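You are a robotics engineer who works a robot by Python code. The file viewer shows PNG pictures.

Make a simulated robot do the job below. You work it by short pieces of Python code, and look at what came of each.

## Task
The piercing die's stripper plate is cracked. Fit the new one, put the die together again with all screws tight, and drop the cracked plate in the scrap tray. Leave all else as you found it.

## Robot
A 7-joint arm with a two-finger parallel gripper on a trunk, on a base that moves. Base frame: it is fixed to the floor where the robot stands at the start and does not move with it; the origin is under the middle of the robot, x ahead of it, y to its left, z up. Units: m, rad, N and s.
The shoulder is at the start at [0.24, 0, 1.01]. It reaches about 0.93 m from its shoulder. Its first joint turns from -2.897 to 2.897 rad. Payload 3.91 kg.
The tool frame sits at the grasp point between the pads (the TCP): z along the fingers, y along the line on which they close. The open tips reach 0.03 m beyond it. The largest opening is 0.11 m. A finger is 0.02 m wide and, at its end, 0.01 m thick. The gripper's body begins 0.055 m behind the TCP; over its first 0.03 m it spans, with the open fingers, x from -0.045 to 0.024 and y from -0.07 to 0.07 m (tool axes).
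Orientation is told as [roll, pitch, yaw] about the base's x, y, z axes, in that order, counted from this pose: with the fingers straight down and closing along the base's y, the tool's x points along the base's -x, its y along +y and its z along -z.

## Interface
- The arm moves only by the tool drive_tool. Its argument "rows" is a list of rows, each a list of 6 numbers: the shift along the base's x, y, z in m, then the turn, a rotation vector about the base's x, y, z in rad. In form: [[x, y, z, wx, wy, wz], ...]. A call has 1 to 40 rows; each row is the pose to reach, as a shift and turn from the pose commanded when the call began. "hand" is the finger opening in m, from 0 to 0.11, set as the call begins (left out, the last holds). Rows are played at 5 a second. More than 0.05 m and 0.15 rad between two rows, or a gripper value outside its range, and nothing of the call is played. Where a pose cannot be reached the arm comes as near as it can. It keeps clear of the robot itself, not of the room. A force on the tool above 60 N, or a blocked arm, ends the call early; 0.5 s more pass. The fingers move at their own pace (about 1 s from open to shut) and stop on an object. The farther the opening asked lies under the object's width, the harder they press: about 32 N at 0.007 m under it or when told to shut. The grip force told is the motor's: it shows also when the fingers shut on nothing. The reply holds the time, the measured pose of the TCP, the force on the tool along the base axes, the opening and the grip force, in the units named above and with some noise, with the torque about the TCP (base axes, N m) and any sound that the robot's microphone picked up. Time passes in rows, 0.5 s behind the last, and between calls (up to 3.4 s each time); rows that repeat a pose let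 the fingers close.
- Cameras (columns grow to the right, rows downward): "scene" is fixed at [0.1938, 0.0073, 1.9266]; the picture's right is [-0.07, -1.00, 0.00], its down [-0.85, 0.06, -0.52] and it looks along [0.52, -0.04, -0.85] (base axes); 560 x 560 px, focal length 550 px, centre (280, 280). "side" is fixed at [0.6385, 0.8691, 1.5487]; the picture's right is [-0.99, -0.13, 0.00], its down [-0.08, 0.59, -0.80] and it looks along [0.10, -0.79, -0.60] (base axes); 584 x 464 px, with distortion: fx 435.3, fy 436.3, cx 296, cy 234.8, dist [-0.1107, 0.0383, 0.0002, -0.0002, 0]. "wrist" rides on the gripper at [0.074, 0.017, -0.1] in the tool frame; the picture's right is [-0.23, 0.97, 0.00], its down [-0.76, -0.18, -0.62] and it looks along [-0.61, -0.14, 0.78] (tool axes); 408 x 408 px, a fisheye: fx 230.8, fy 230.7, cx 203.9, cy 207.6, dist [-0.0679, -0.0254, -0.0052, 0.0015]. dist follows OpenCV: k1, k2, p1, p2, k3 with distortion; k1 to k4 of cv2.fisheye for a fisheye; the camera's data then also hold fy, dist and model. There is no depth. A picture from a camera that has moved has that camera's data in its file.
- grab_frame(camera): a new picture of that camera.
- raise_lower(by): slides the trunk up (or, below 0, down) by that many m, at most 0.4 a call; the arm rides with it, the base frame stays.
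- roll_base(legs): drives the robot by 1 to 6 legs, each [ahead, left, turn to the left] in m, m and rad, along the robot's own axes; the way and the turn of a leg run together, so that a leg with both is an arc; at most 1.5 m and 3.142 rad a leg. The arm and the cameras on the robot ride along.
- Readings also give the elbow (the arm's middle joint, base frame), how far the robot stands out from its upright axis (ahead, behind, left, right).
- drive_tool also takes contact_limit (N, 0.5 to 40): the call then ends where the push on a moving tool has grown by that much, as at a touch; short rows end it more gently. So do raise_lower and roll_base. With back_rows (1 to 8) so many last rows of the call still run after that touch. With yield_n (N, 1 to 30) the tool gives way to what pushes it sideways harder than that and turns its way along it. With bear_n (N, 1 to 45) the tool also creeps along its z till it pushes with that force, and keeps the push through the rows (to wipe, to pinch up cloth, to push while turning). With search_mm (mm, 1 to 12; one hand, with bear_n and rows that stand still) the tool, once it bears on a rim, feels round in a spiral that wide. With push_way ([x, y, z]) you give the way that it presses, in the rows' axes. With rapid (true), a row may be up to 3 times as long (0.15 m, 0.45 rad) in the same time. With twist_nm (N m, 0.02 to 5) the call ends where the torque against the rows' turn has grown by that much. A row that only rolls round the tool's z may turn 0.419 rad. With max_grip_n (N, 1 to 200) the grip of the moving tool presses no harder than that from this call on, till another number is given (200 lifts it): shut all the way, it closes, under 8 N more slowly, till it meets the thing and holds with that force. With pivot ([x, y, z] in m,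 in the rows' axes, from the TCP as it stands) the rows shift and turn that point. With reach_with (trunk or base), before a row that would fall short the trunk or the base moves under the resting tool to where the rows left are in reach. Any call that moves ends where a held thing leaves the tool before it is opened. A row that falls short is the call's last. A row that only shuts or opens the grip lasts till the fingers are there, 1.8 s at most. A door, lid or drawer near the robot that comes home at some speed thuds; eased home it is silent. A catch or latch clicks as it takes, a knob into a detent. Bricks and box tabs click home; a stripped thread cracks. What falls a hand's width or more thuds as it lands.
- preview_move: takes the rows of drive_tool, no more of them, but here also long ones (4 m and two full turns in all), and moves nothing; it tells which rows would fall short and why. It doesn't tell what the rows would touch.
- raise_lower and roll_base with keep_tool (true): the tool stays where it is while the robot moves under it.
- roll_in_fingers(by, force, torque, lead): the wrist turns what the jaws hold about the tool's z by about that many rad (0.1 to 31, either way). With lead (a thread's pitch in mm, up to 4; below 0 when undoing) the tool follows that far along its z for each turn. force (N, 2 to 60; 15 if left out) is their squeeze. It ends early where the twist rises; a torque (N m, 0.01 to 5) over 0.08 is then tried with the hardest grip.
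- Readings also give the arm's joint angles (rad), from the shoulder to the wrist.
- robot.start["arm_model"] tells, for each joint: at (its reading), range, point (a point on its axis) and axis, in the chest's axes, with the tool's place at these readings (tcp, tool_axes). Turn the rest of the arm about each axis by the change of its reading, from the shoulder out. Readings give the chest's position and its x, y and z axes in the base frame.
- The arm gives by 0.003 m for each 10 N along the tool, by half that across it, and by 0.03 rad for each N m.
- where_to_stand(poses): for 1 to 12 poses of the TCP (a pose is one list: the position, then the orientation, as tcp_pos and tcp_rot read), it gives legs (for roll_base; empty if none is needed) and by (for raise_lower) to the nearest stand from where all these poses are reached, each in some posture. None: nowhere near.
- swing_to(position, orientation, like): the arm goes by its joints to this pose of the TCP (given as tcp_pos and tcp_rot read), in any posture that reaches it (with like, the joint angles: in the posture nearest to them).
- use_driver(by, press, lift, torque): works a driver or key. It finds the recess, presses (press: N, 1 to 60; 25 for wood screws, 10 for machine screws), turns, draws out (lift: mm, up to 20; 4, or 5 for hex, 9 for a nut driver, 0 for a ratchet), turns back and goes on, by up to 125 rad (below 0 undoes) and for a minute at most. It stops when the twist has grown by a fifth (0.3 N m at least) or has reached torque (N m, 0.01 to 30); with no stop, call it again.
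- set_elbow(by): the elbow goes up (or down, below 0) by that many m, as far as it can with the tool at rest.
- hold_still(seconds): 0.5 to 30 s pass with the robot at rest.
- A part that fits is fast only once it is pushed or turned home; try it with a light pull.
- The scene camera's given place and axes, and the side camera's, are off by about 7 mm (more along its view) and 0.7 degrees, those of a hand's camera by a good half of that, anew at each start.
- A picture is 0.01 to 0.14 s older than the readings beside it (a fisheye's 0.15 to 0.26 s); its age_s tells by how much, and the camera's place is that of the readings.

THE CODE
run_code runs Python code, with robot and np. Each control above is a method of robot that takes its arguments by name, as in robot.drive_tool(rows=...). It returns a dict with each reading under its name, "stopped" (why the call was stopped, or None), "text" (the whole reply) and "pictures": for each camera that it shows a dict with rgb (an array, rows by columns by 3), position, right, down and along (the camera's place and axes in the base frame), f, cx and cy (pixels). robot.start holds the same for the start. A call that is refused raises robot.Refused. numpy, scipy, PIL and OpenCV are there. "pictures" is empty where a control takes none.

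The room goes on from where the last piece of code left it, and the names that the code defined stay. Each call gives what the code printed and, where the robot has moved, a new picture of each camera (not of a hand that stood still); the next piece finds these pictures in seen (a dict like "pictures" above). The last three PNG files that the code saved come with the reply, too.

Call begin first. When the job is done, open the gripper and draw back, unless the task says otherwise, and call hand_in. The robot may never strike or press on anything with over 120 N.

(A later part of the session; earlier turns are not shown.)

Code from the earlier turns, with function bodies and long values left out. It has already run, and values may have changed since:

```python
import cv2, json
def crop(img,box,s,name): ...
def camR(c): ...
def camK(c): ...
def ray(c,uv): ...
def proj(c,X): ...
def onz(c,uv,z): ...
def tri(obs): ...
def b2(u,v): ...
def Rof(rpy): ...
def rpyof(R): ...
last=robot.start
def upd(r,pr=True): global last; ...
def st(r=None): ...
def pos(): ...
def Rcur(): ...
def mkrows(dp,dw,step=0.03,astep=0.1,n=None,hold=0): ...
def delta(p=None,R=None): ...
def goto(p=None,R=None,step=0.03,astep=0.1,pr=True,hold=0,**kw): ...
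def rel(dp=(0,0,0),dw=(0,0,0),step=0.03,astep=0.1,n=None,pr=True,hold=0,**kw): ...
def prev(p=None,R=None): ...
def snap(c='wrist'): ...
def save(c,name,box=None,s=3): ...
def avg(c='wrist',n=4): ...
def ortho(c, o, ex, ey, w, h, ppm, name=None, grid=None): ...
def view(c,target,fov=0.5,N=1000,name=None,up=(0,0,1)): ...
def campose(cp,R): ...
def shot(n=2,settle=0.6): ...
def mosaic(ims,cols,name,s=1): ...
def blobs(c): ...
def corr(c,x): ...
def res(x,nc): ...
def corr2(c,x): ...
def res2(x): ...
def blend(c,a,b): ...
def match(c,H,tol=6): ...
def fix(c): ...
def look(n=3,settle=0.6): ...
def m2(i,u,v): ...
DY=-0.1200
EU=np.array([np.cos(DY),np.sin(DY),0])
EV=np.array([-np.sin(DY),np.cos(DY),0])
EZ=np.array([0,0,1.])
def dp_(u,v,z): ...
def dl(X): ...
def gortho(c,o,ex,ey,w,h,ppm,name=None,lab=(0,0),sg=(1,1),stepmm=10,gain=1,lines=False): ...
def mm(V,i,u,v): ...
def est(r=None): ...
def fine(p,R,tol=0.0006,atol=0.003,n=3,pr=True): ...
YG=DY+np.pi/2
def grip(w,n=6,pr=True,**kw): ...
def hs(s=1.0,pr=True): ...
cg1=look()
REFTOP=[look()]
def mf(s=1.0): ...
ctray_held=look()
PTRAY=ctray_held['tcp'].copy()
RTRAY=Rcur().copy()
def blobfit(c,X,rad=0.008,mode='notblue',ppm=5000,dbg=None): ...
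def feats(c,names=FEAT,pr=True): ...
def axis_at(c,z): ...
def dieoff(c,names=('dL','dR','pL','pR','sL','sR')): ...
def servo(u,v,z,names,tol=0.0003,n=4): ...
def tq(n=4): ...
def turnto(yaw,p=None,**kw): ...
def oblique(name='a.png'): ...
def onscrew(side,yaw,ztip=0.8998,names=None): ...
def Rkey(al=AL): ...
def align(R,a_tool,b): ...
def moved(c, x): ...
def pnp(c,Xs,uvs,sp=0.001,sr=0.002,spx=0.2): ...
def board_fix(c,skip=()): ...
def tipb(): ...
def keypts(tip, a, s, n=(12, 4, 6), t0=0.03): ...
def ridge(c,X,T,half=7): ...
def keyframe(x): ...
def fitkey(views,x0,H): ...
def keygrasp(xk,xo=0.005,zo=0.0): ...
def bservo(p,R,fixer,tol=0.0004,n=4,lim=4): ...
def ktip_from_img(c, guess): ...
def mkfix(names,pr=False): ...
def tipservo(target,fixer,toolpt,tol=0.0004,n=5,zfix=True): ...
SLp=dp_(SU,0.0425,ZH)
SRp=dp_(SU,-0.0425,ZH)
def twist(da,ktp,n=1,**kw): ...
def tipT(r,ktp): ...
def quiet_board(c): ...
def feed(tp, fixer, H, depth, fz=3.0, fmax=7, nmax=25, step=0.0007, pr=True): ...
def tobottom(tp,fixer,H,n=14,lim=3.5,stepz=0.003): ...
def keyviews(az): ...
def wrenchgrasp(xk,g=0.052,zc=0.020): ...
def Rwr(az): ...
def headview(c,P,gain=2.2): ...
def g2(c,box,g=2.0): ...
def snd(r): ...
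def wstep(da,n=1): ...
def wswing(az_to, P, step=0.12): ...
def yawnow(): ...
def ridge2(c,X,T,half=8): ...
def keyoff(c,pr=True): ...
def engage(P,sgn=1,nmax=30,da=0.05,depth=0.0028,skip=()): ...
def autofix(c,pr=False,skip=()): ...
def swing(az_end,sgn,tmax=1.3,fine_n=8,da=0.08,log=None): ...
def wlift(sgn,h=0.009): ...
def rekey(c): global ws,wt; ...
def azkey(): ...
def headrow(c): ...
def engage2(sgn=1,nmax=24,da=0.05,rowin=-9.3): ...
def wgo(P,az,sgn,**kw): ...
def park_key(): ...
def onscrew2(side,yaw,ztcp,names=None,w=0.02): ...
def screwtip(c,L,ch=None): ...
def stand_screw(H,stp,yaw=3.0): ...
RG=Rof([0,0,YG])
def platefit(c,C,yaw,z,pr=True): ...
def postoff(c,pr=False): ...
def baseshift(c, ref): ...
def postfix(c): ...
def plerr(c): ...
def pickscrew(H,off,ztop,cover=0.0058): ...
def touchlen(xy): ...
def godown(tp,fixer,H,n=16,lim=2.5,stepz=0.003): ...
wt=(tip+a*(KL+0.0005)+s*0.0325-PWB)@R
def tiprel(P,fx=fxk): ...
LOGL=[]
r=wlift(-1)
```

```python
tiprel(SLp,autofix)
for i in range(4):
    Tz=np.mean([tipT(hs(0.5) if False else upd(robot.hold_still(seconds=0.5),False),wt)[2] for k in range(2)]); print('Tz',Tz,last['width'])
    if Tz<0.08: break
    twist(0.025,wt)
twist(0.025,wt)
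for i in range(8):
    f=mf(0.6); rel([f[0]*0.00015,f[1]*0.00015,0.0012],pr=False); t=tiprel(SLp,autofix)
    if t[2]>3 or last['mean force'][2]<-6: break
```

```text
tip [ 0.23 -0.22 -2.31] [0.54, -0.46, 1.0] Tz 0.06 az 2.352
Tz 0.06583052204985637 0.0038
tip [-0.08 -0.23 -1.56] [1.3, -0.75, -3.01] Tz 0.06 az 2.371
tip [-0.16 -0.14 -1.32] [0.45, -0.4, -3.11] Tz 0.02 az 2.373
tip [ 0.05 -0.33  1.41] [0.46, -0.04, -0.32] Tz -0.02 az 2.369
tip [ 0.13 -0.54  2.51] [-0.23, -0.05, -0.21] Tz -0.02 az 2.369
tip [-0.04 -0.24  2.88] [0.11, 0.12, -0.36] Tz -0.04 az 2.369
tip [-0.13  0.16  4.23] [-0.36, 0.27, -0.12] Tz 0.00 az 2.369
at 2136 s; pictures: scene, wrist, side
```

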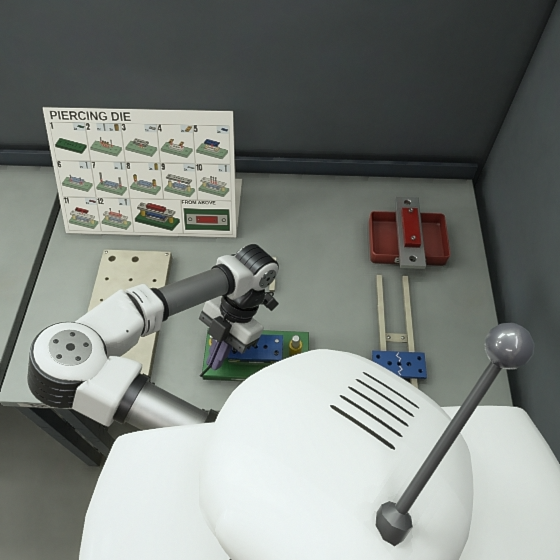

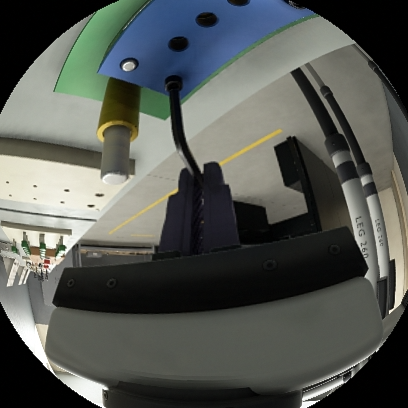

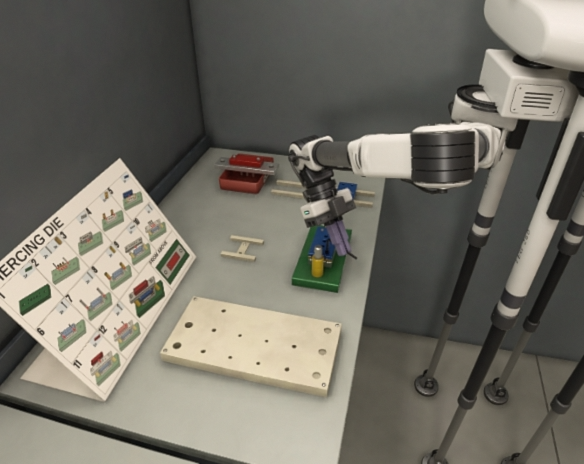

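```python
rel((0,0,0.06),step=0.012,pr=False)
c=look(4); keyoff(c); print(last['width'],last['grip_force'])
wswing(3.0,SLp+[0,0,0.08]); wswing(3.4,SRp+[0,0,0.08]); wswing(4.05,SRp+[0,0,0.07])
c=look(4); rekey(c)
R=Rwr(4.05); goto(SRp+[0,0,0.015]-R@wt,R,step=0.01,contact_limit=4); print(last['joint angles'])
ok=wgo(SRp,4.05,-1); print(ok)
tiprel(SRp,autofix)
save(look(3),'a.png',(110,30,270,190),6)
```

```text
y off mm [-0.15 -0.15 -0.1  -0.05  0.    0.05  1.02  0.86  0.88  0.96]
0.0038 32.3
y off mm [-0.15 -0.05 -0.05 -0.19 -0.19   nan  0.05  0.05  0.05  0.  ]
wt [ 0.0612 -0.0003  0.0165] ws [ 0.5748 -0.0009  0.8183]
t 2147.0 pos [0.6286, -0.0427, 0.9682] rot [-0.004, -0.612, -2.231] F [-0.4, 0.5, 0.2] T [0.02, 0.03, 0.01] w 0.0038 g 32.2 stop: None
   >> joints allow a turn about the tool's z of: [4.887, -0.698]
[-1.365, 1.862, 1.742, 2.286, 0.806, 1.192, -1.559]
  tip err [ 0.41  0.18 -3.23] [-0.004, -0.611, -2.23]
  tip err [ 0.45 -0.4  -1.14] [-0.006, -0.611, -2.232]
  tip err [-0.52 -0.25  0.14] [-0.006, -0.611, -2.232]
   az 4.05 row -13.0 du -0.7 zc 0.0 [-0.4 -0.  -0.1] Tz 0.00
   az 4.05 row -12.1 du -0.5 zc -0.7 [-0.2  0.2  0.3] Tz 0.02
   az 4.05 row -12.1 du 0.0 zc -1.4 [-1.  -2.4  2.9] Tz 0.03
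   az 4.00 row -12.1 du -0.0 zc -1.4 [-1.4 -1.8  2.8] Tz 0.05
   az 3.95 row -12.1 du 0.1 zc -1.4 [-0.5 -2.5  3. ] Tz -0.01
   az 3.90 row -12.1 du -0.1 zc -1.4 [-1.6 -0.8  2.7] Tz 0.02
   az 3.85 row -12.1 du -0.1 zc -1.4 [ 0.2 -0.3 -0. ] Tz 0.05
   az 3.85 row -12.1 du 0.0 zc -2.1 [-0.8 -0.5  2.8] Tz -0.00
   az 3.80 row -12.1 du -0.1 zc -2.1 [-1.2  0.2  2.8] Tz -0.05
   az 3.75 row -12.1 du 0.2 zc -2.1 [ 0.3 -0.7  3.1] Tz -0.00
   az 3.70 row -12.0 du 0.0 zc -2.1 [0.6 0.8 2.4] Tz -0.01
   az 3.65 row -11.9 du -0.0 zc -2.3 [-0.7  0.1  3.7] Tz -0.04
   az 3.61 row -11.0 du 0.1 zc -2.3 [ 1.3  0.4 -0.6] Tz -0.01
   az 3.61 row -9.7 du 0.3 zc -3.0 [ 0.4 -0.2  0.2] Tz 0.04
   az 3.61 row -9.6 du 0.2 zc -3.7 [ 0.3  0.2 -0.1] Tz 0.02
   az 3.61 row -9.3 du 0.2 zc -4.4 [-0.1 -0.3  1.5] Tz -0.00
   az 3.61 row -9.3 du 0.2 zc -5.1 [-1.1 -0.6  6.6] Tz -0.01
   az 3.56 row -9.2 du 0.1 zc -4.8 [-1.   0.1  4.3] Tz 0.01
True
tip [-0.4  -0.11 -3.  ] [-1.0, 0.12, 4.53] Tz 0.06 az 3.556
at 2172 s; pictures: scene, wrist, side, a.png
```

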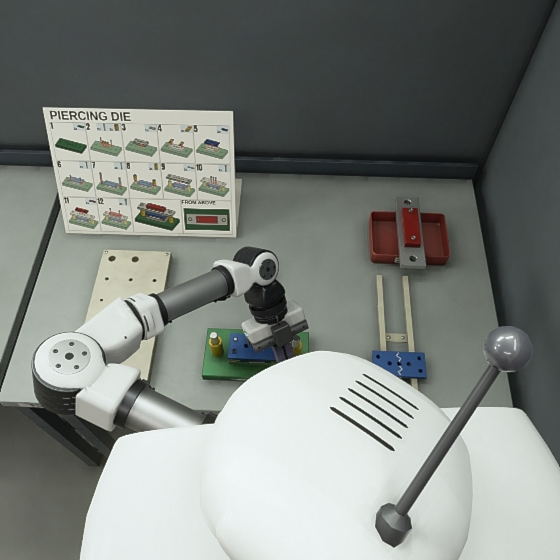

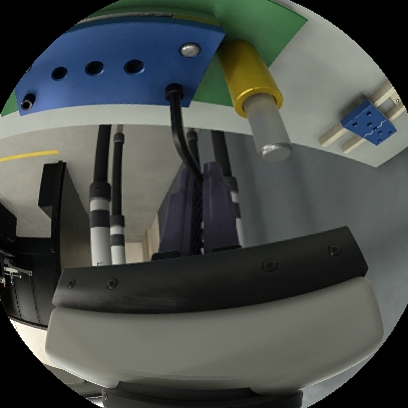

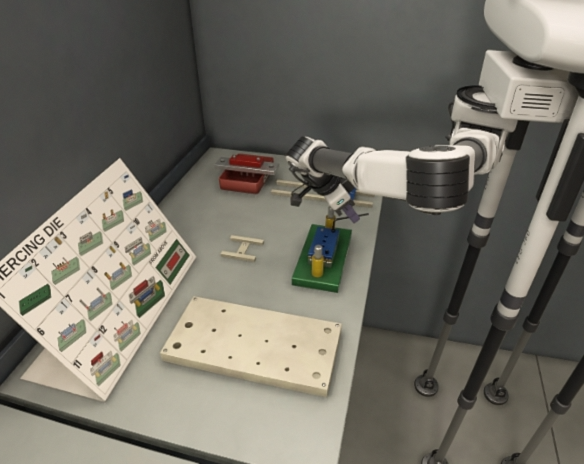

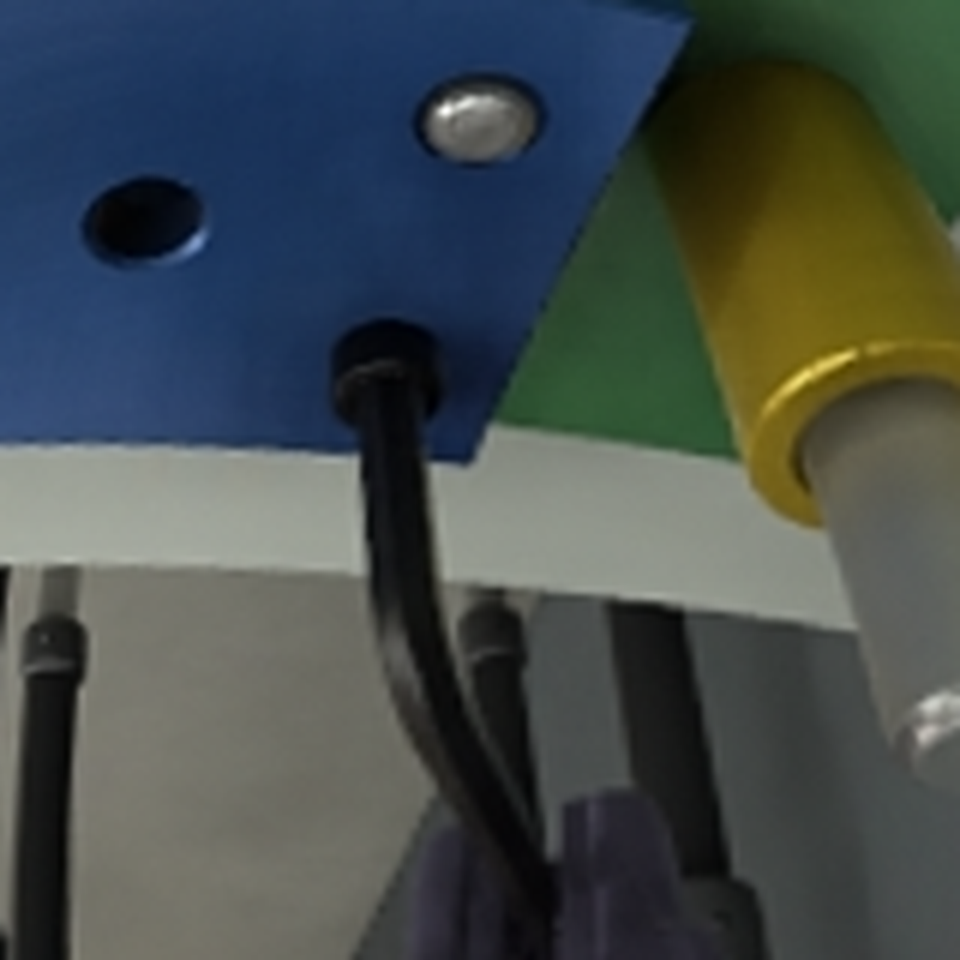

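```python
LOGR=[]
swing(1.42,-1,tmax=0.97,fine_n=5,da=0.08,log=LOGR)
print(mf(0.6),tipT(last,wt),last['joint angles'])
save(look(3),'a.png',(110,30,270,190),6)
```

```text
az 3.524 Ttip [-0.05 -0.   -0.02] F [0.6, 1.0, 3.1] w 0.0038  
az 3.498 Ttip [-0.04 -0.01 -0.04] F [-0.4, 1.6, 4.5] w 0.0038  
az 3.463 Ttip [0.04 0.01 0.03] F [-0.8, 0.0, 4.2] w 0.0038  
az 3.437 Ttip [-0.09  0.11  0.2 ] F [-0.7, -0.3, 4.2] w 0.0038  
az 3.419 Ttip [-0.07  0.26  0.46] F [0.7, -0.1, 4.2] w 0.004  
az 3.335 Ttip [-0.    0.14  0.42] F [-0.1, -1.1, 3.4] w 0.004  
az 3.252 Ttip [0.02 0.16 0.5 ] F [0.2, -1.6, 3.5] w 0.004  
az 3.184 Ttip [-0.03  0.    0.53] F [-1.9, 0.3, 3.6] w 0.0041  
az 3.097 Ttip [0.13 0.09 0.57] F [-0.8, -3.2, 3.1] w 0.0037  
az 3.019 Ttip [0.02 0.04 0.53] F [0.2, -0.7, 0.8] w 0.0037  
az 2.938 Ttip [0.05 0.02 0.75] F [-0.9, -2.6, 3.2] w 0.0037  
az 2.855 Ttip [0.12 0.13 0.68] F [-0.9, -3.9, 3.1] w 0.0037  
az 2.773 Ttip [ 0.03 -0.06  0.62] F [-0.2, -1.5, -0.7] w 0.0037  
az 2.694 Ttip [0.16 0.22 0.73] F [-0.2, -2.3, 3.8] w 0.0038  
az 2.621 Ttip [0.09 0.16 0.77] F [-0.9, -1.6, 2.6] w 0.004  
az 2.538 Ttip [ 0.07 -0.01  0.71] F [-2.3, -2.0, 2.6] w 0.0043  
az 2.458 Ttip [0.07 0.05 0.68] F [-1.4, -0.9, 4.1] w 0.0043  
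az 2.379 Ttip [0.07 0.02 0.82] F [-1.1, -1.9, 3.8] w 0.0041  
az 2.297 Ttip [0.26 0.23 0.81] F [-0.3, -2.9, 2.9] w 0.0041  
az 2.212 Ttip [0.23 0.14 0.65] F [-0.6, -1.8, 2.2] w 0.004  
az 2.128 Ttip [0.1  0.16 0.43] F [1.6, 0.7, 0.0] w 0.0039  
az 2.057 Ttip [ 0.   -0.01  0.76] F [-1.7, 1.0, 3.1] w 0.0041  
az 1.973 Ttip [ 0.16 -0.02  0.84] F [-1.7, -0.7, 2.7] w 0.0042  
az 1.898 Ttip [ 0.13 -0.03  0.87] F [-2.5, 0.1, 1.9] w 0.0048  
az 1.819 Ttip [0.3  0.01 0.97] F [-4.1, 0.5, 7.4] w 0.0048  
[-3.27  0.76  5.83] [ 0.142  -0.0445  0.7436] [-0.993, 1.925, 1.824, 2.402, 1.487, 1.765, -0.019]
at 2191 s; pictures: scene, wrist, side, a.png
```

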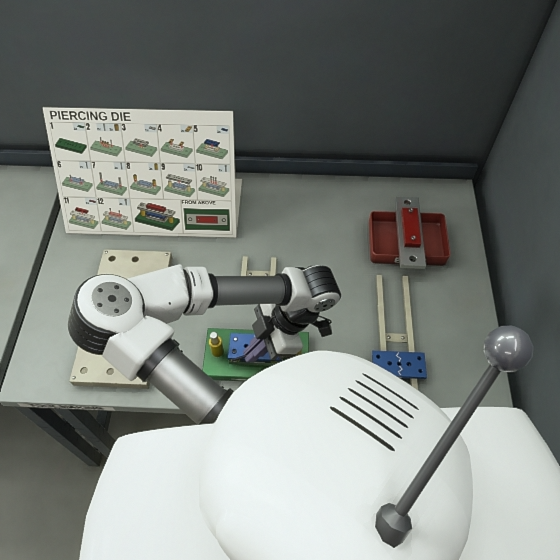

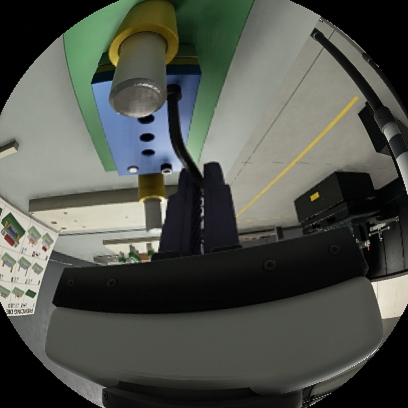

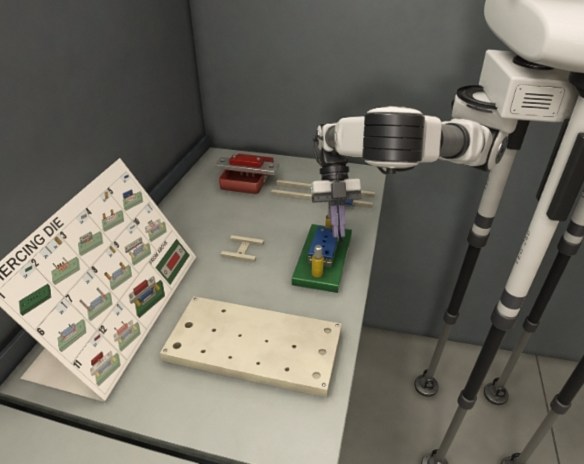

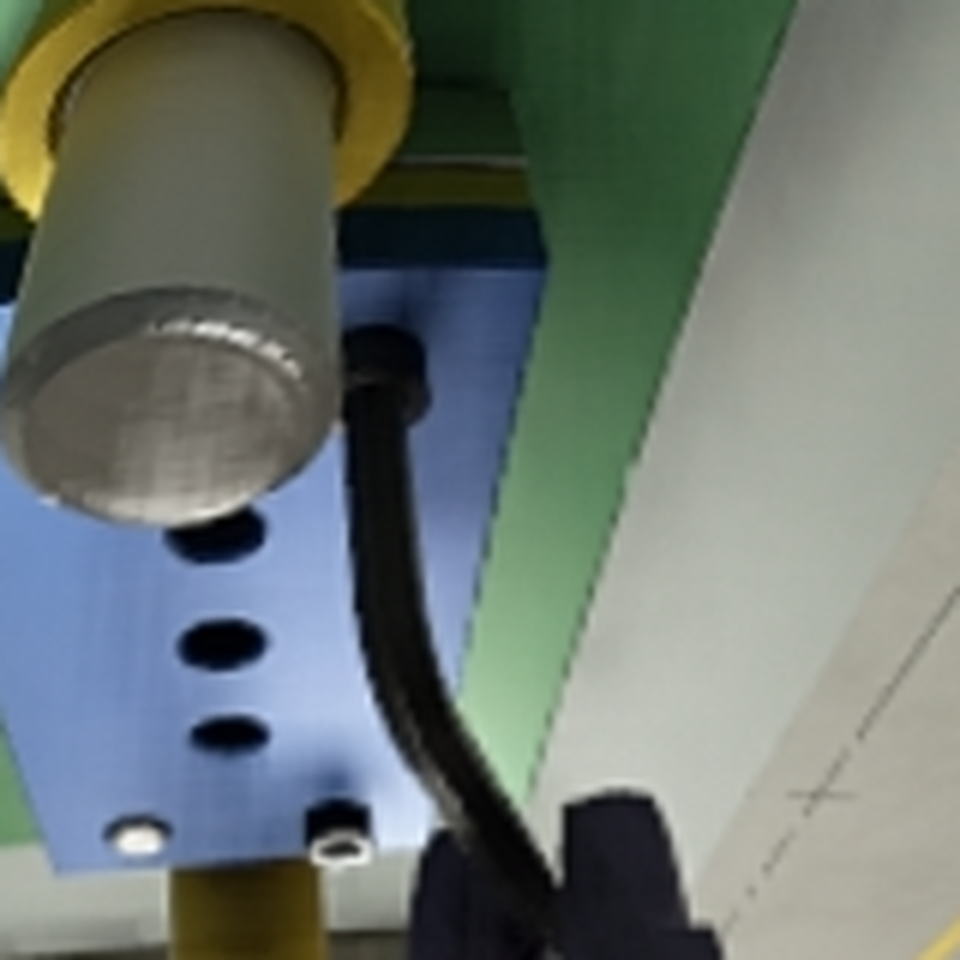

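```python
def keyout(P,fx):
    twist(0.06,wt,n=2)
    for i in range(3):
        Tz=np.mean([tipT(upd(robot.hold_still(seconds=0.5),False),wt)[2] for k in range(2)]); print('Tz',Tz,last['width'])
        if Tz<0.08: break
        twist(0.025,wt)
    twist(0.025,wt); z0=look(1)['tcp'][2]
    for i in range(12):
        f=mf(0.6); rel([f[0]*0.00015,f[1]*0.00015,0.0012],pr=False); c=look(1,0.6); print(round((c['tcp'][2]-z0)*1000,1),last['mean force'])
        if last['mean force'][2]<-6: return False
        if c['tcp'][2]-z0>0.007 and abs(last['mean force'][2])<1: return True
    return False
ok=keyout(SRp,None); print(ok)
if ok:
    rel((0,0,0.07),step=0.012,pr=False)
    wswing(3.2,dp_(0,0.05,1.0))
    c=look(4); rekey(c); print(last['width'],last['grip_force'])
    ok=park_key(); print(ok)
```

```text
Tz 0.0465073508116214 0.004
0.1 [-0.19, 2.69, 0.65]
0.2 [1.69, -0.45, -3.03]
2.9 [1.47, -2.92, -2.63]
4.1 [0.18, -0.21, -0.88]
4.8 [0.34, 0.27, -0.2]
6.3 [-0.14, 0.16, -0.3]
7.8 [-0.29, -0.04, -0.59]
True
y off mm [  nan   nan   nan -0.48 -0.33 -0.28   nan   nan   nan -0.27]
wt [ 0.0612 -0.0007  0.0165] ws [ 0.5747 -0.0052  0.8183]
0.004 32.3
[-1.916, 1.435, 1.805, 2.225, 2.714, 0.988, -1.243] None
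  tip err [-0.36  1.64 -9.15] [-0.003, 0.956, -2.562]
  tip err [-0.25 -0.4  -1.04] [-0.003, 0.956, -2.562]
  tip err [-0.26 -0.39 -1.08] [-0.003, 0.956, -2.562]
  tip err [-0.33 -0.39 -0.08] [-0.003, 0.956, -2.562]
  tip err [-0.35 -0.38 -0.1 ] [-0.003, 0.956, -2.562]
    [0.34 0.36 2.11] [-0.   0.3 -0.3]
    [-0.03  0.05  1.8 ] [ 0.   0.1 -0.5]
    [-0.08  0.08  0.66] [ 0.3 -0.1 -0.3]
    [-1.05 -0.01 -0.37] [ 0.1 -0.1 -0.4]
    [-1.01  0.21 -1.43] [-0.3 -0.4 -0.3]
    [-0.27 -0.73 -1.56] [-0.1 -0.2  0.2]
    [ 0.01  0.09 -2.5 ] [-0.   0.2 -0.4]
    [ 0.09  0.02 -3.49] [ 0.1  0.1 -0.5]
stopped at [ -0.6489   0.2984 -22.5461] [ 0.22 -0.29  0.33]
True
at 2246 s; pictures: scene, wrist, side
```

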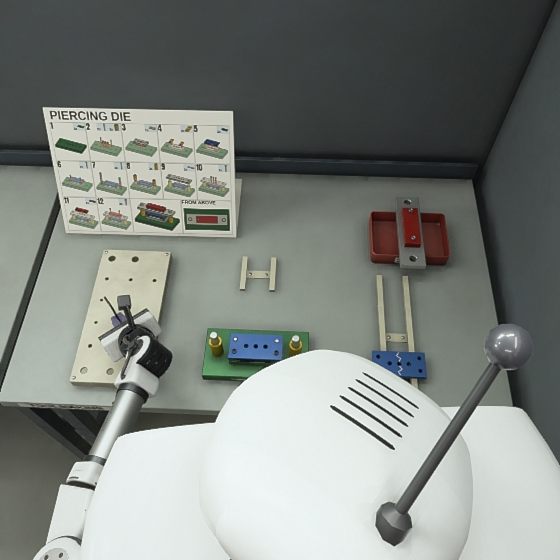

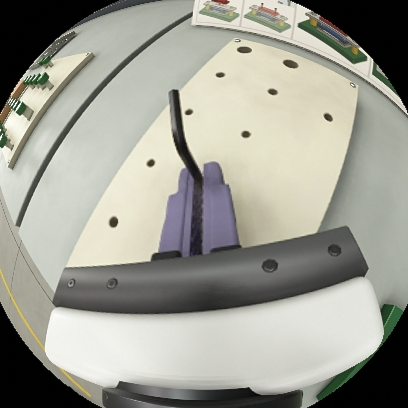

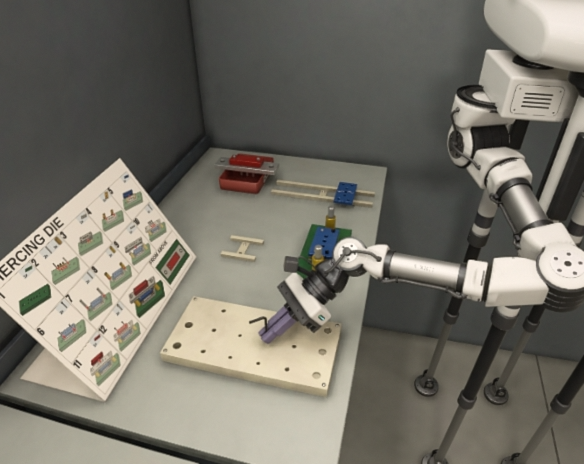

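```python
grip(0.02,5,pr=False)
rel(-Rcur()[:,2]*0.04,step=0.008,pr=False)
rel((0,0,0.09),step=0.02,pr=False)
goto([0.72,0.22,1.04],[0,0,3.4],pr=False)
goto(dp_(0.04,0,1.03),[0,0,DY+np.pi],pr=False)
c=oblique('a.png')
turnto(YG,dp_(0,0,1.03),hand=0.075)
c=look(4); feats(c); CDONE=c
goto([0.8,-0.2,1.05],[0,0,0.6],pr=False)
print(PTRAY,rpyof(RTRAY),prev(PTRAY,RTRAY))
goto(PTRAY+[0,0,0.12],RTRAY,pr=False)
c=look(4)
mosaic([c,ctray_held,cg1],3,'b.png')
print([q['tcp'] for q in (ctray_held,cg1)])
```

```text
sL [-0.23  0.1 ] d10.3 | sR [-0.16 -0.76] d9.7 | dL [-0.18 -0.66] d8.8 | dR [-0.07 -0.73] d9.0 | pL [ 0.02 -0.59] d9.2 | pR [-0.06 -0.84] d9.0 | 
every row is in reach
[ 0.9468 -0.3425  0.9056] [-0.001 -0.002 -0.121] {'stopped': None, 'text': 'every row is in reach', 'every row is in reach': '', 'pictures': {}}
[array([ 0.9468, -0.3425,  0.9056]), array([0.6728, 0.0311, 0.9403])]
at 2270 s; pictures: scene, wrist, side, a.png, b.png
```

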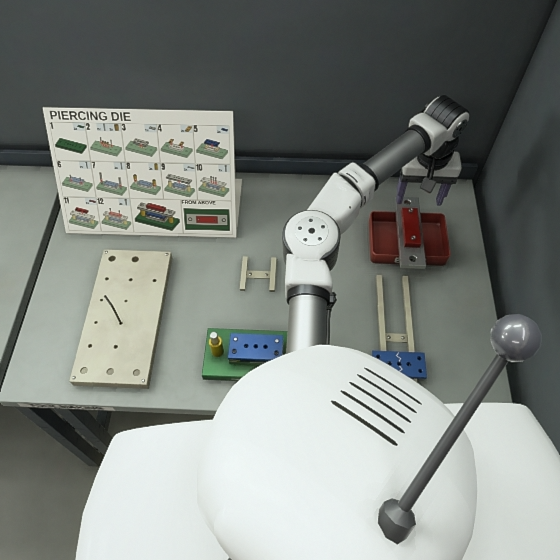

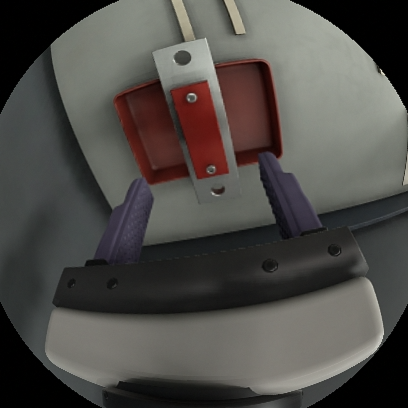

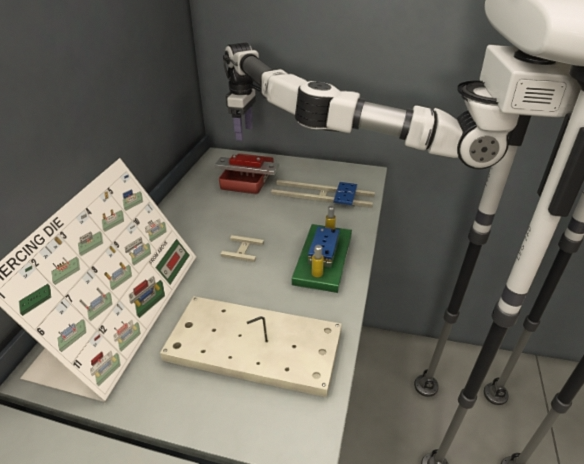

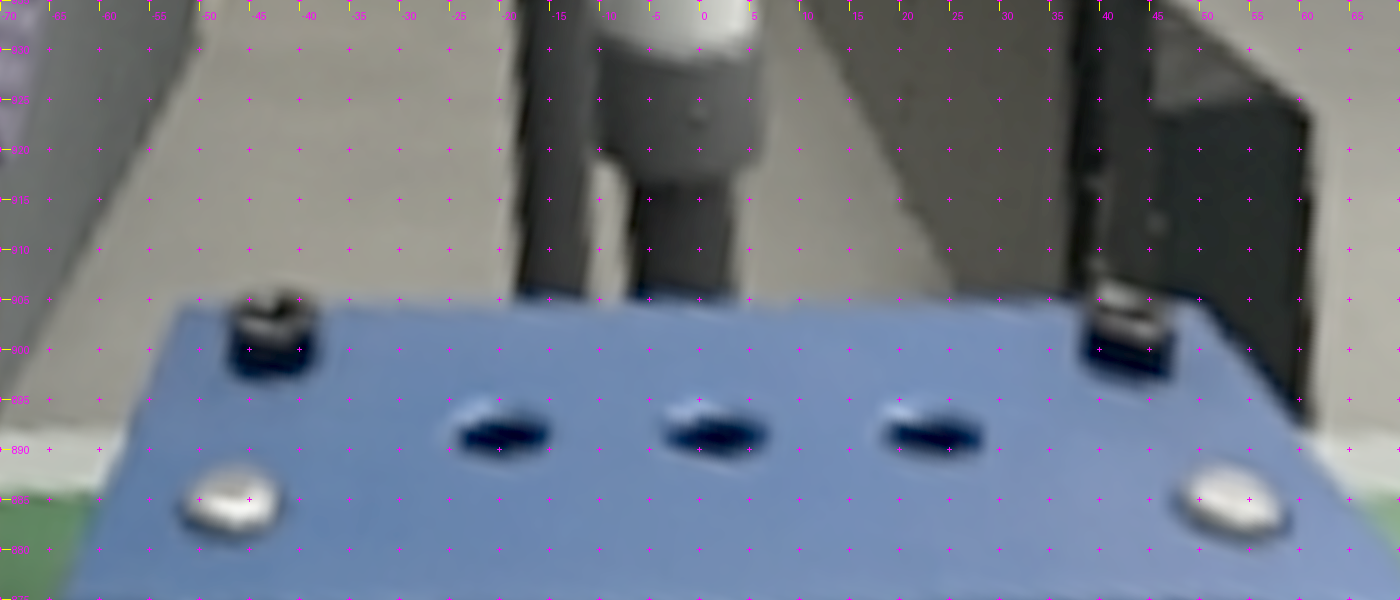

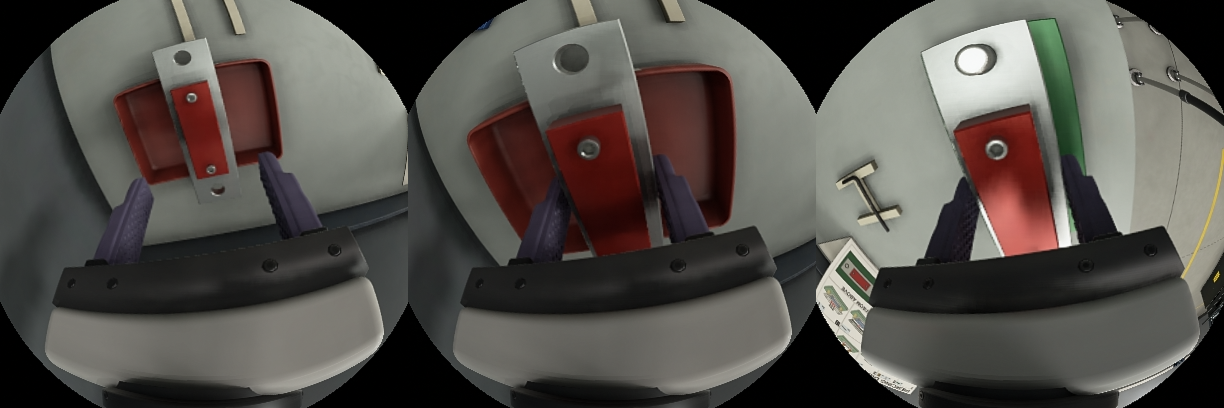

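```python
def unitshift(c,ref,z=0.9,ctr=None,Rr=None):
    # planar shift of the unit (near half) between two pictures, in mm along tool x,y of ref
    ex=ref['R'][:,0]*[1,1,0]; ex/=np.linalg.norm(ex); ey=np.cross(EZ,ex)
    out=[]
    for d,zz,rad in ((0.0805,ref['tcp'][2]-0.0118,0.013),(0.04,ref['tcp'][2]+0.009,0.010)):
        o=np.r_[ref['tcp'][:2],zz]+ex*d
        A=ortho(ref,o,ex,ey,2*rad+0.004,2*rad+0.004,5000).astype(np.float32)[...,1]; B=ortho(c,o,ex,ey,2*rad+0.016,2*rad+0.016,5000).astype(np.float32)[...,1]
        m=cv2.matchTemplate(B,A,cv2.TM_CCOEFF_NORMED); _,mx,_,loc=cv2.minMaxLoc(m)
        sh=(np.array(loc)-(np.array(m.shape[::-1])-1)/2)/5000; out.append((sh[0]*ex+sh[1]*ey,mx))
    return out
goto(PTRAY+[0,0,0.04],RTRAY,step=0.012,contact_limit=4,pr=False)
c=look(3); print(c['tcp']-PTRAY,unitshift(c,ctray_held))
goto(PTRAY+[0,0,0.004],RTRAY,step=0.005,contact_limit=4,pr=False)
for i in range(4):
    c=look(3); o=unitshift(c,ctray_held); e=PTRAY+(o[0][0]+o[1][0])/2-c['tcp']; print(np.round(e*1000,2),[(np.round(q[0]*1000,2),round(q[1],2)) for q in o],last['tcp_rot'],last['mean force'])
    if np.linalg.norm(e)<0.0007: break
    rel(e*0.8,step=0.001,contact_limit=4,pr=False)
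mosaic([c['rgb'][10:270,90:300],ctray_held['rgb'][10:270,90:300]],2,'a.png',s=3)
```

```text
[-0.0007  0.0004  0.0394] [(array([ 0.0011, -0.    ,  0.    ]), 0.9382186532020569), (array([0.0008, 0.0003, 0.    ]), 0.9514538049697876)]
[ 0.45  1.21 -3.95] [(array([ 1.93, -1.54,  0.  ]), 0.98), (array([ 2.26, -1.28,  0.  ]), 0.97)] [-0.002, -0.002, -0.121] [-0.51, -0.27, -0.4]
[ 0.23  0.27 -0.15] [(array([ 2.25, -0.58,  0.  ]), 1.0), (array([ 2.36, -0.49,  0.  ]), 0.99)] [-0.002, -0.002, -0.121] [0.57, 0.1, 0.29]
at 2279 s; pictures: scene, wrist, side, a.png
```

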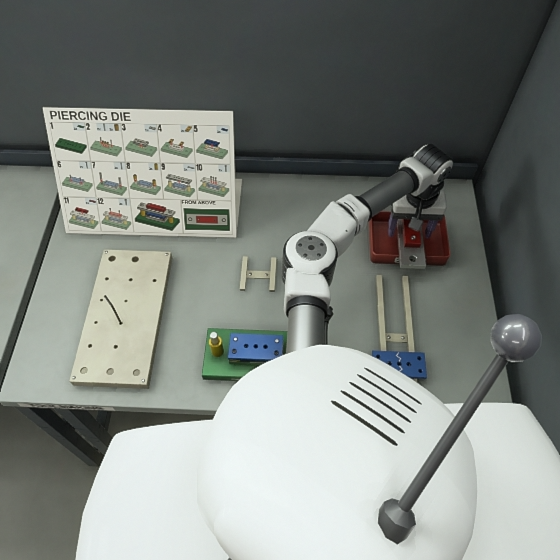

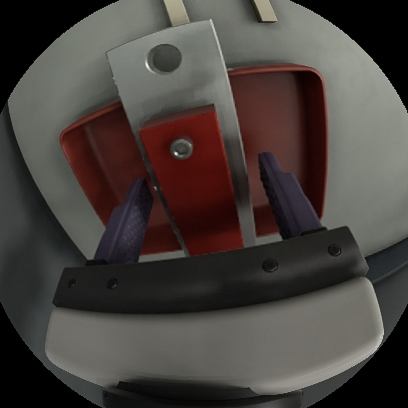

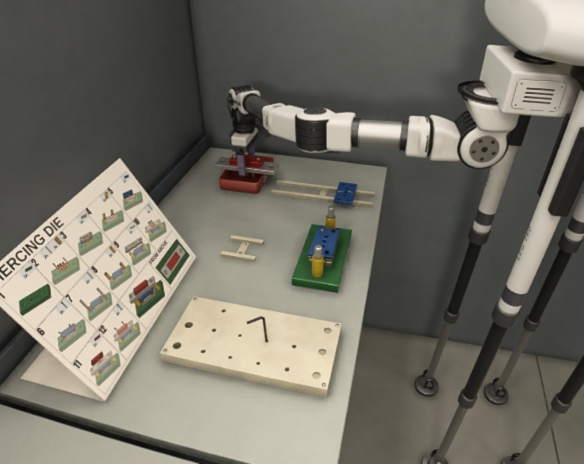

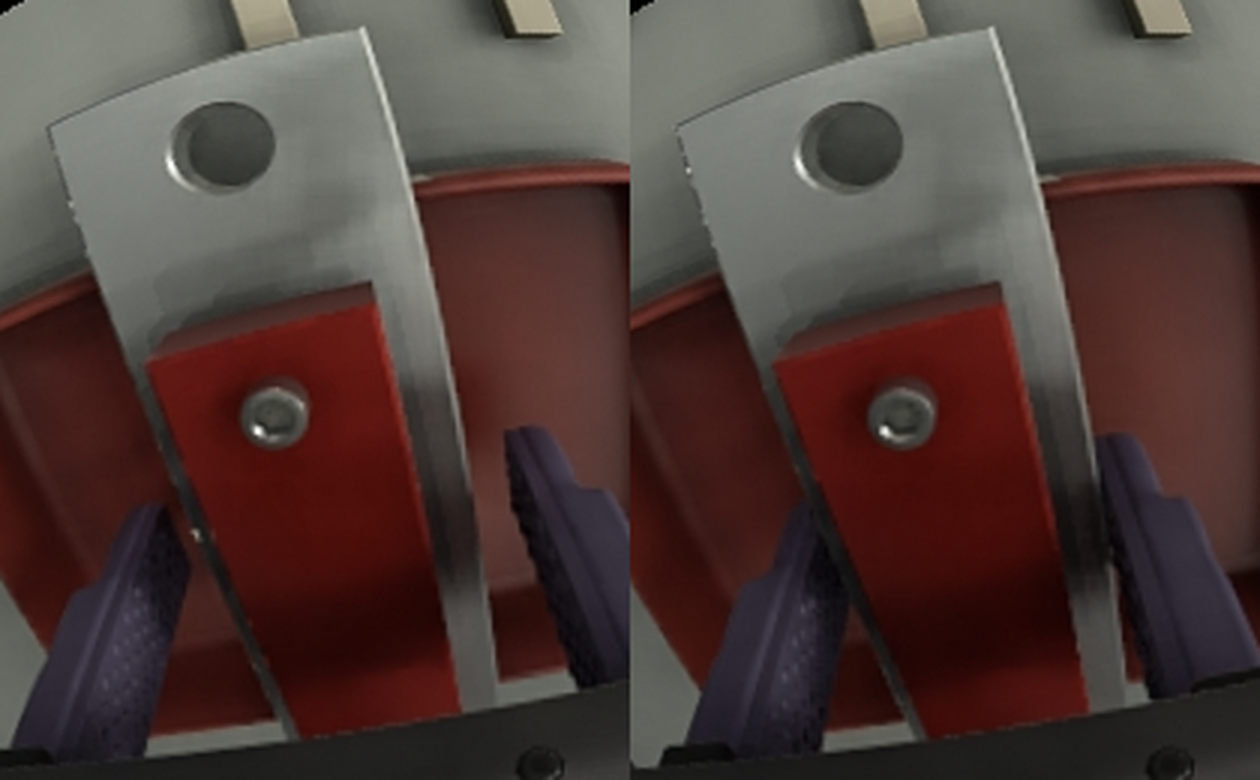

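```python
grip(0.0,8); print(mf(0.6))
r=rel((0,0,0.012),step=0.002,contact_limit=16); print(mf(0.6),last['torque'])
rel((0,0,0.05),step=0.008,pr=False)
goto([pos()[0],pos()[1],1.06],step=0.015,pr=False)
goto([0.8,-0.17,1.06],[0,0,0.65],step=0.02,astep=0.08,pr=False)
goto([0.6737,0.0314,1.06],RG,step=0.02,astep=0.08,pr=False)
goto([0.6737,0.0314,1.01],RG,step=0.008,contact_limit=4)
c=look(4); print(last['mean force'],last['torque'],[np.round(q['tcp'],4) for q in REFTOP],[np.round(rpyof(q['R']),3) for q in REFTOP])
mosaic([c['rgb'][0:270,70:310],REFTOP[-1]['rgb'][0:270,70:310]],2,'a.png',s=3)
```

```text
t 2280.8 pos [0.9493, -0.3426, 0.9053] rot [-0.002, -0.002, -0.121] F [0.0, 0.3, -0.2] T [0.01, 0.0, 0.01] w 0.056 g 31.9 stop: None
   >> mean force: [0.03, 0.01, 0.04]
   >> joints allow a turn about the tool's z of: [0.698, -5.236]
[-0.46  0.12 -0.15]
t 2283.1 pos [0.9482, -0.3435, 0.9178] rot [0.0, 0.0, -0.121] F [-1.1, 0.6, -10.2] T [0.02, 0.01, -0.02] w 0.056 g 31.8 stop: None
   >> joints allow a turn about the tool's z of: [0.698, -5.236]
[ 0.38 -0.27 -9.42] [0.05, 0.01, 0.04]
t 2296.2 pos [0.6712, 0.0307, 1.0101] rot [0.006, 0.001, 1.454] F [-0.2, 0.0, -9.7] T [0.04, -0.01, -0.01] w 0.056 g 31.5 stop: None
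   >> joints allow a turn about the tool's z of: [2.269, -2.967]
[-0.04, -0.22, -9.57] [0.02, -0.02, 0.02] [array([0.6731, 0.0324, 0.9563]), array([0.6732, 0.0322, 0.9645]), array([0.6737, 0.0316, 0.9692]), array([0.6733, 0.0314, 0.9735]), array([0.6732, 0.0316, 0.9805]), array([0.6736, 0.0313, 1.0103])] [array([ 0.005, -0.003,  1.45 ]), array([ 0.005, -0.003,  1.45 ]), array([ 0.003, -0.003,  1.45 ]), array([ 0.005, -0.003,  1.45 ]), array([ 0.005, -0.003,  1.45 ]), array([ 0.003, -0.003,  1.45 ])]
at 2297 s; pictures: scene, wrist, side, a.png
```

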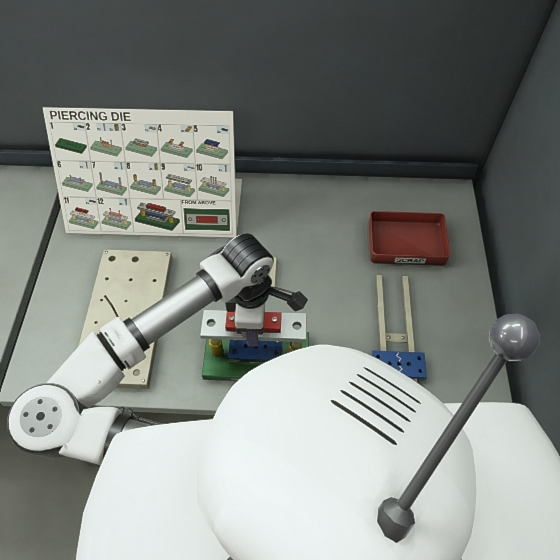

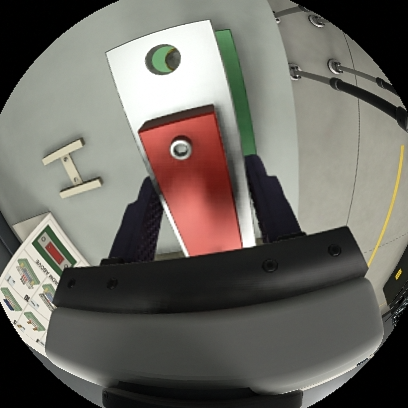

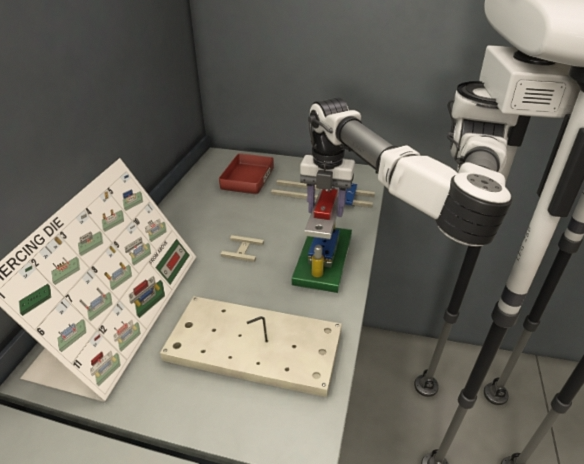

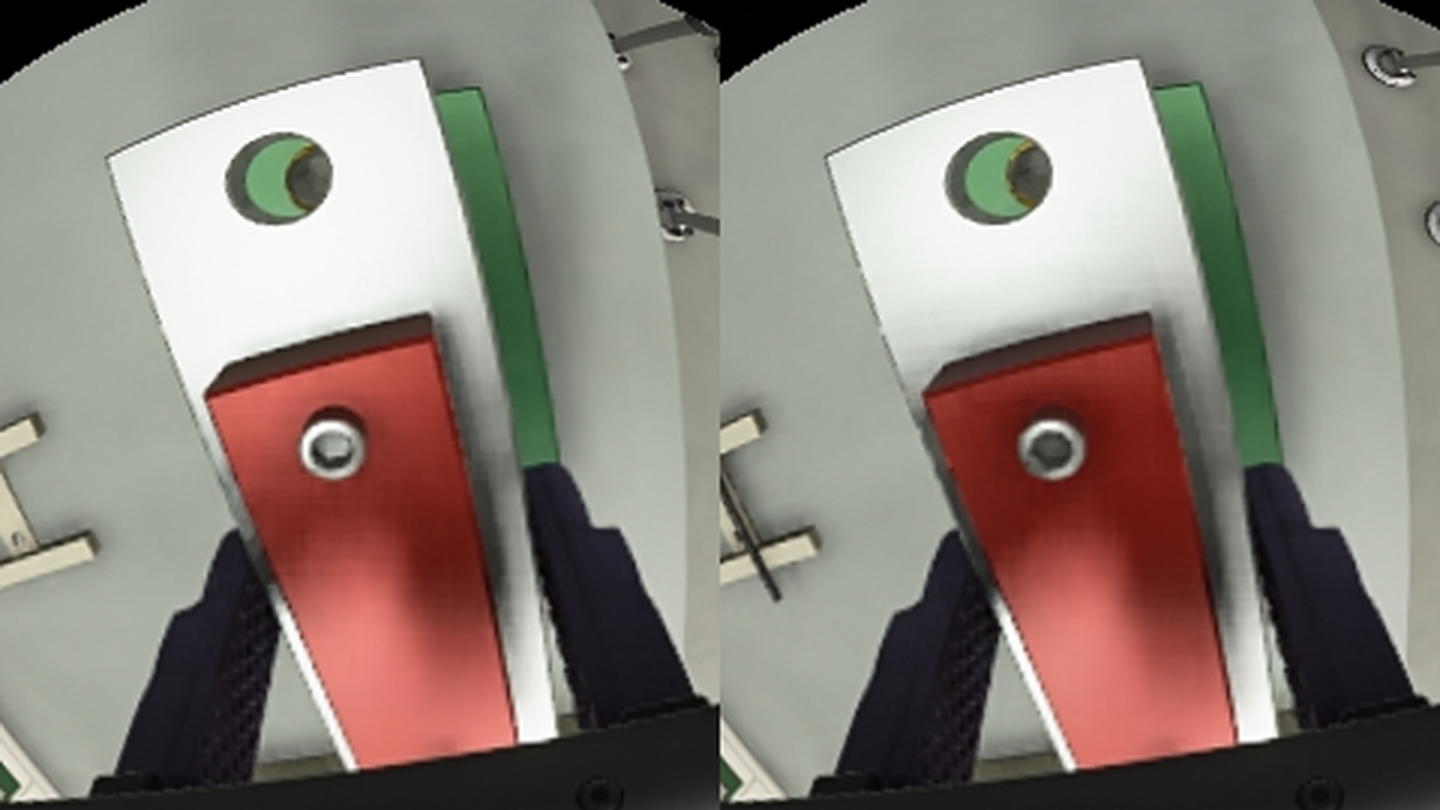

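```python
def greenedge(c):
    # position of the green base's near edge (two places) and right end, die axes, mm
    def prof(o,d,t):
        im=ortho(c,o,d,t,0.014,0.006,10000).astype(float); g=((im[...,1]-im[...,0])/(im.sum(2)+1)).mean(0)
        lo,hi=np.median(g[:20]),np.median(g[-20:]); i=np.argmax(g>(lo+hi)/2); return (i-len(g)/2)/10
    return np.array([prof(dp_(-0.0475,-0.10,0.8666),EU,EV),prof(dp_(-0.0475,-0.03,0.8666),EU,EV),prof(dp_(-0.039,-0.1125,0.8666),EV,EU)])
for q in REFTOP+[c]:
    g=greenedge(q); t=dl(q['tcp'])*1000; print(np.round(t,1),np.round(g,2),'corr',np.round([t[0]-g[:2].mean(),t[1]-g[2]],2),np.round(rpyof(q['R']),3))
goto([0.6733,0.0314,0.976],Rof([0.003,-0.002,1.4505]),step=0.005,contact_limit=3)
c=look(4)
g=greenedge(c); t=dl(c['tcp'])*1000; print('now',np.round(t,1),np.round(g,2),'corr',np.round([t[0]-g[:2].mean(),t[1]-g[2]],2),last['tcp_rot'])
mosaic([c['rgb'][0:150,90:260],REFTOP[3]['rgb'][0:150,90:260]],2,'a.png',s=4)
```

```text
[  0.8   1.2 956.3] [-6.1 -4.1  4.6] corr [ 5.94 -3.37] [ 0.005 -0.003  1.45 ]
[  1.    1.1 964.5] [-6.  -5.7  4.5] corr [ 6.86 -3.45] [ 0.005 -0.003  1.45 ]
[  1.5   0.5 969.2] [-5.6 -5.2  4. ] corr [ 6.93 -3.47] [ 0.003 -0.003  1.45 ]
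[  1.2   0.2 973.5] [-5.7 -5.3  3.4] corr [ 6.67 -3.19] [ 0.005 -0.003  1.45 ]
[  1.1   0.5 980.5] [-5.8 -5.5  3.3] corr [ 6.73 -2.82] [ 0.005 -0.003  1.45 ]
[   1.5    0.1 1010.3] [-5.7 -5.3  3.3] corr [ 7.   -3.15] [ 0.003 -0.003  1.45 ]
[  -0.6   -0.8 1010.3] [-7.  -6.9  3.5] corr [ 6.33 -4.31] [0.006 0.002 1.453]
t 2298.7 pos [0.675, 0.0321, 0.9768] rot [-0.003, -0.006, 1.455] F [0.0, -0.1, -10.4] T [0.03, 0.01, -0.01] w 0.056 g 32.0 stop: None
   >> joints allow a turn about the tool's z of: [2.269, -3.665]
now [  1.9   0.9 976.9] [-5.8 -5.6  3.6] corr [ 7.63 -2.66] [-0.003, -0.006, 1.455]
at 2299 s; pictures: scene, wrist, side, a.png
```

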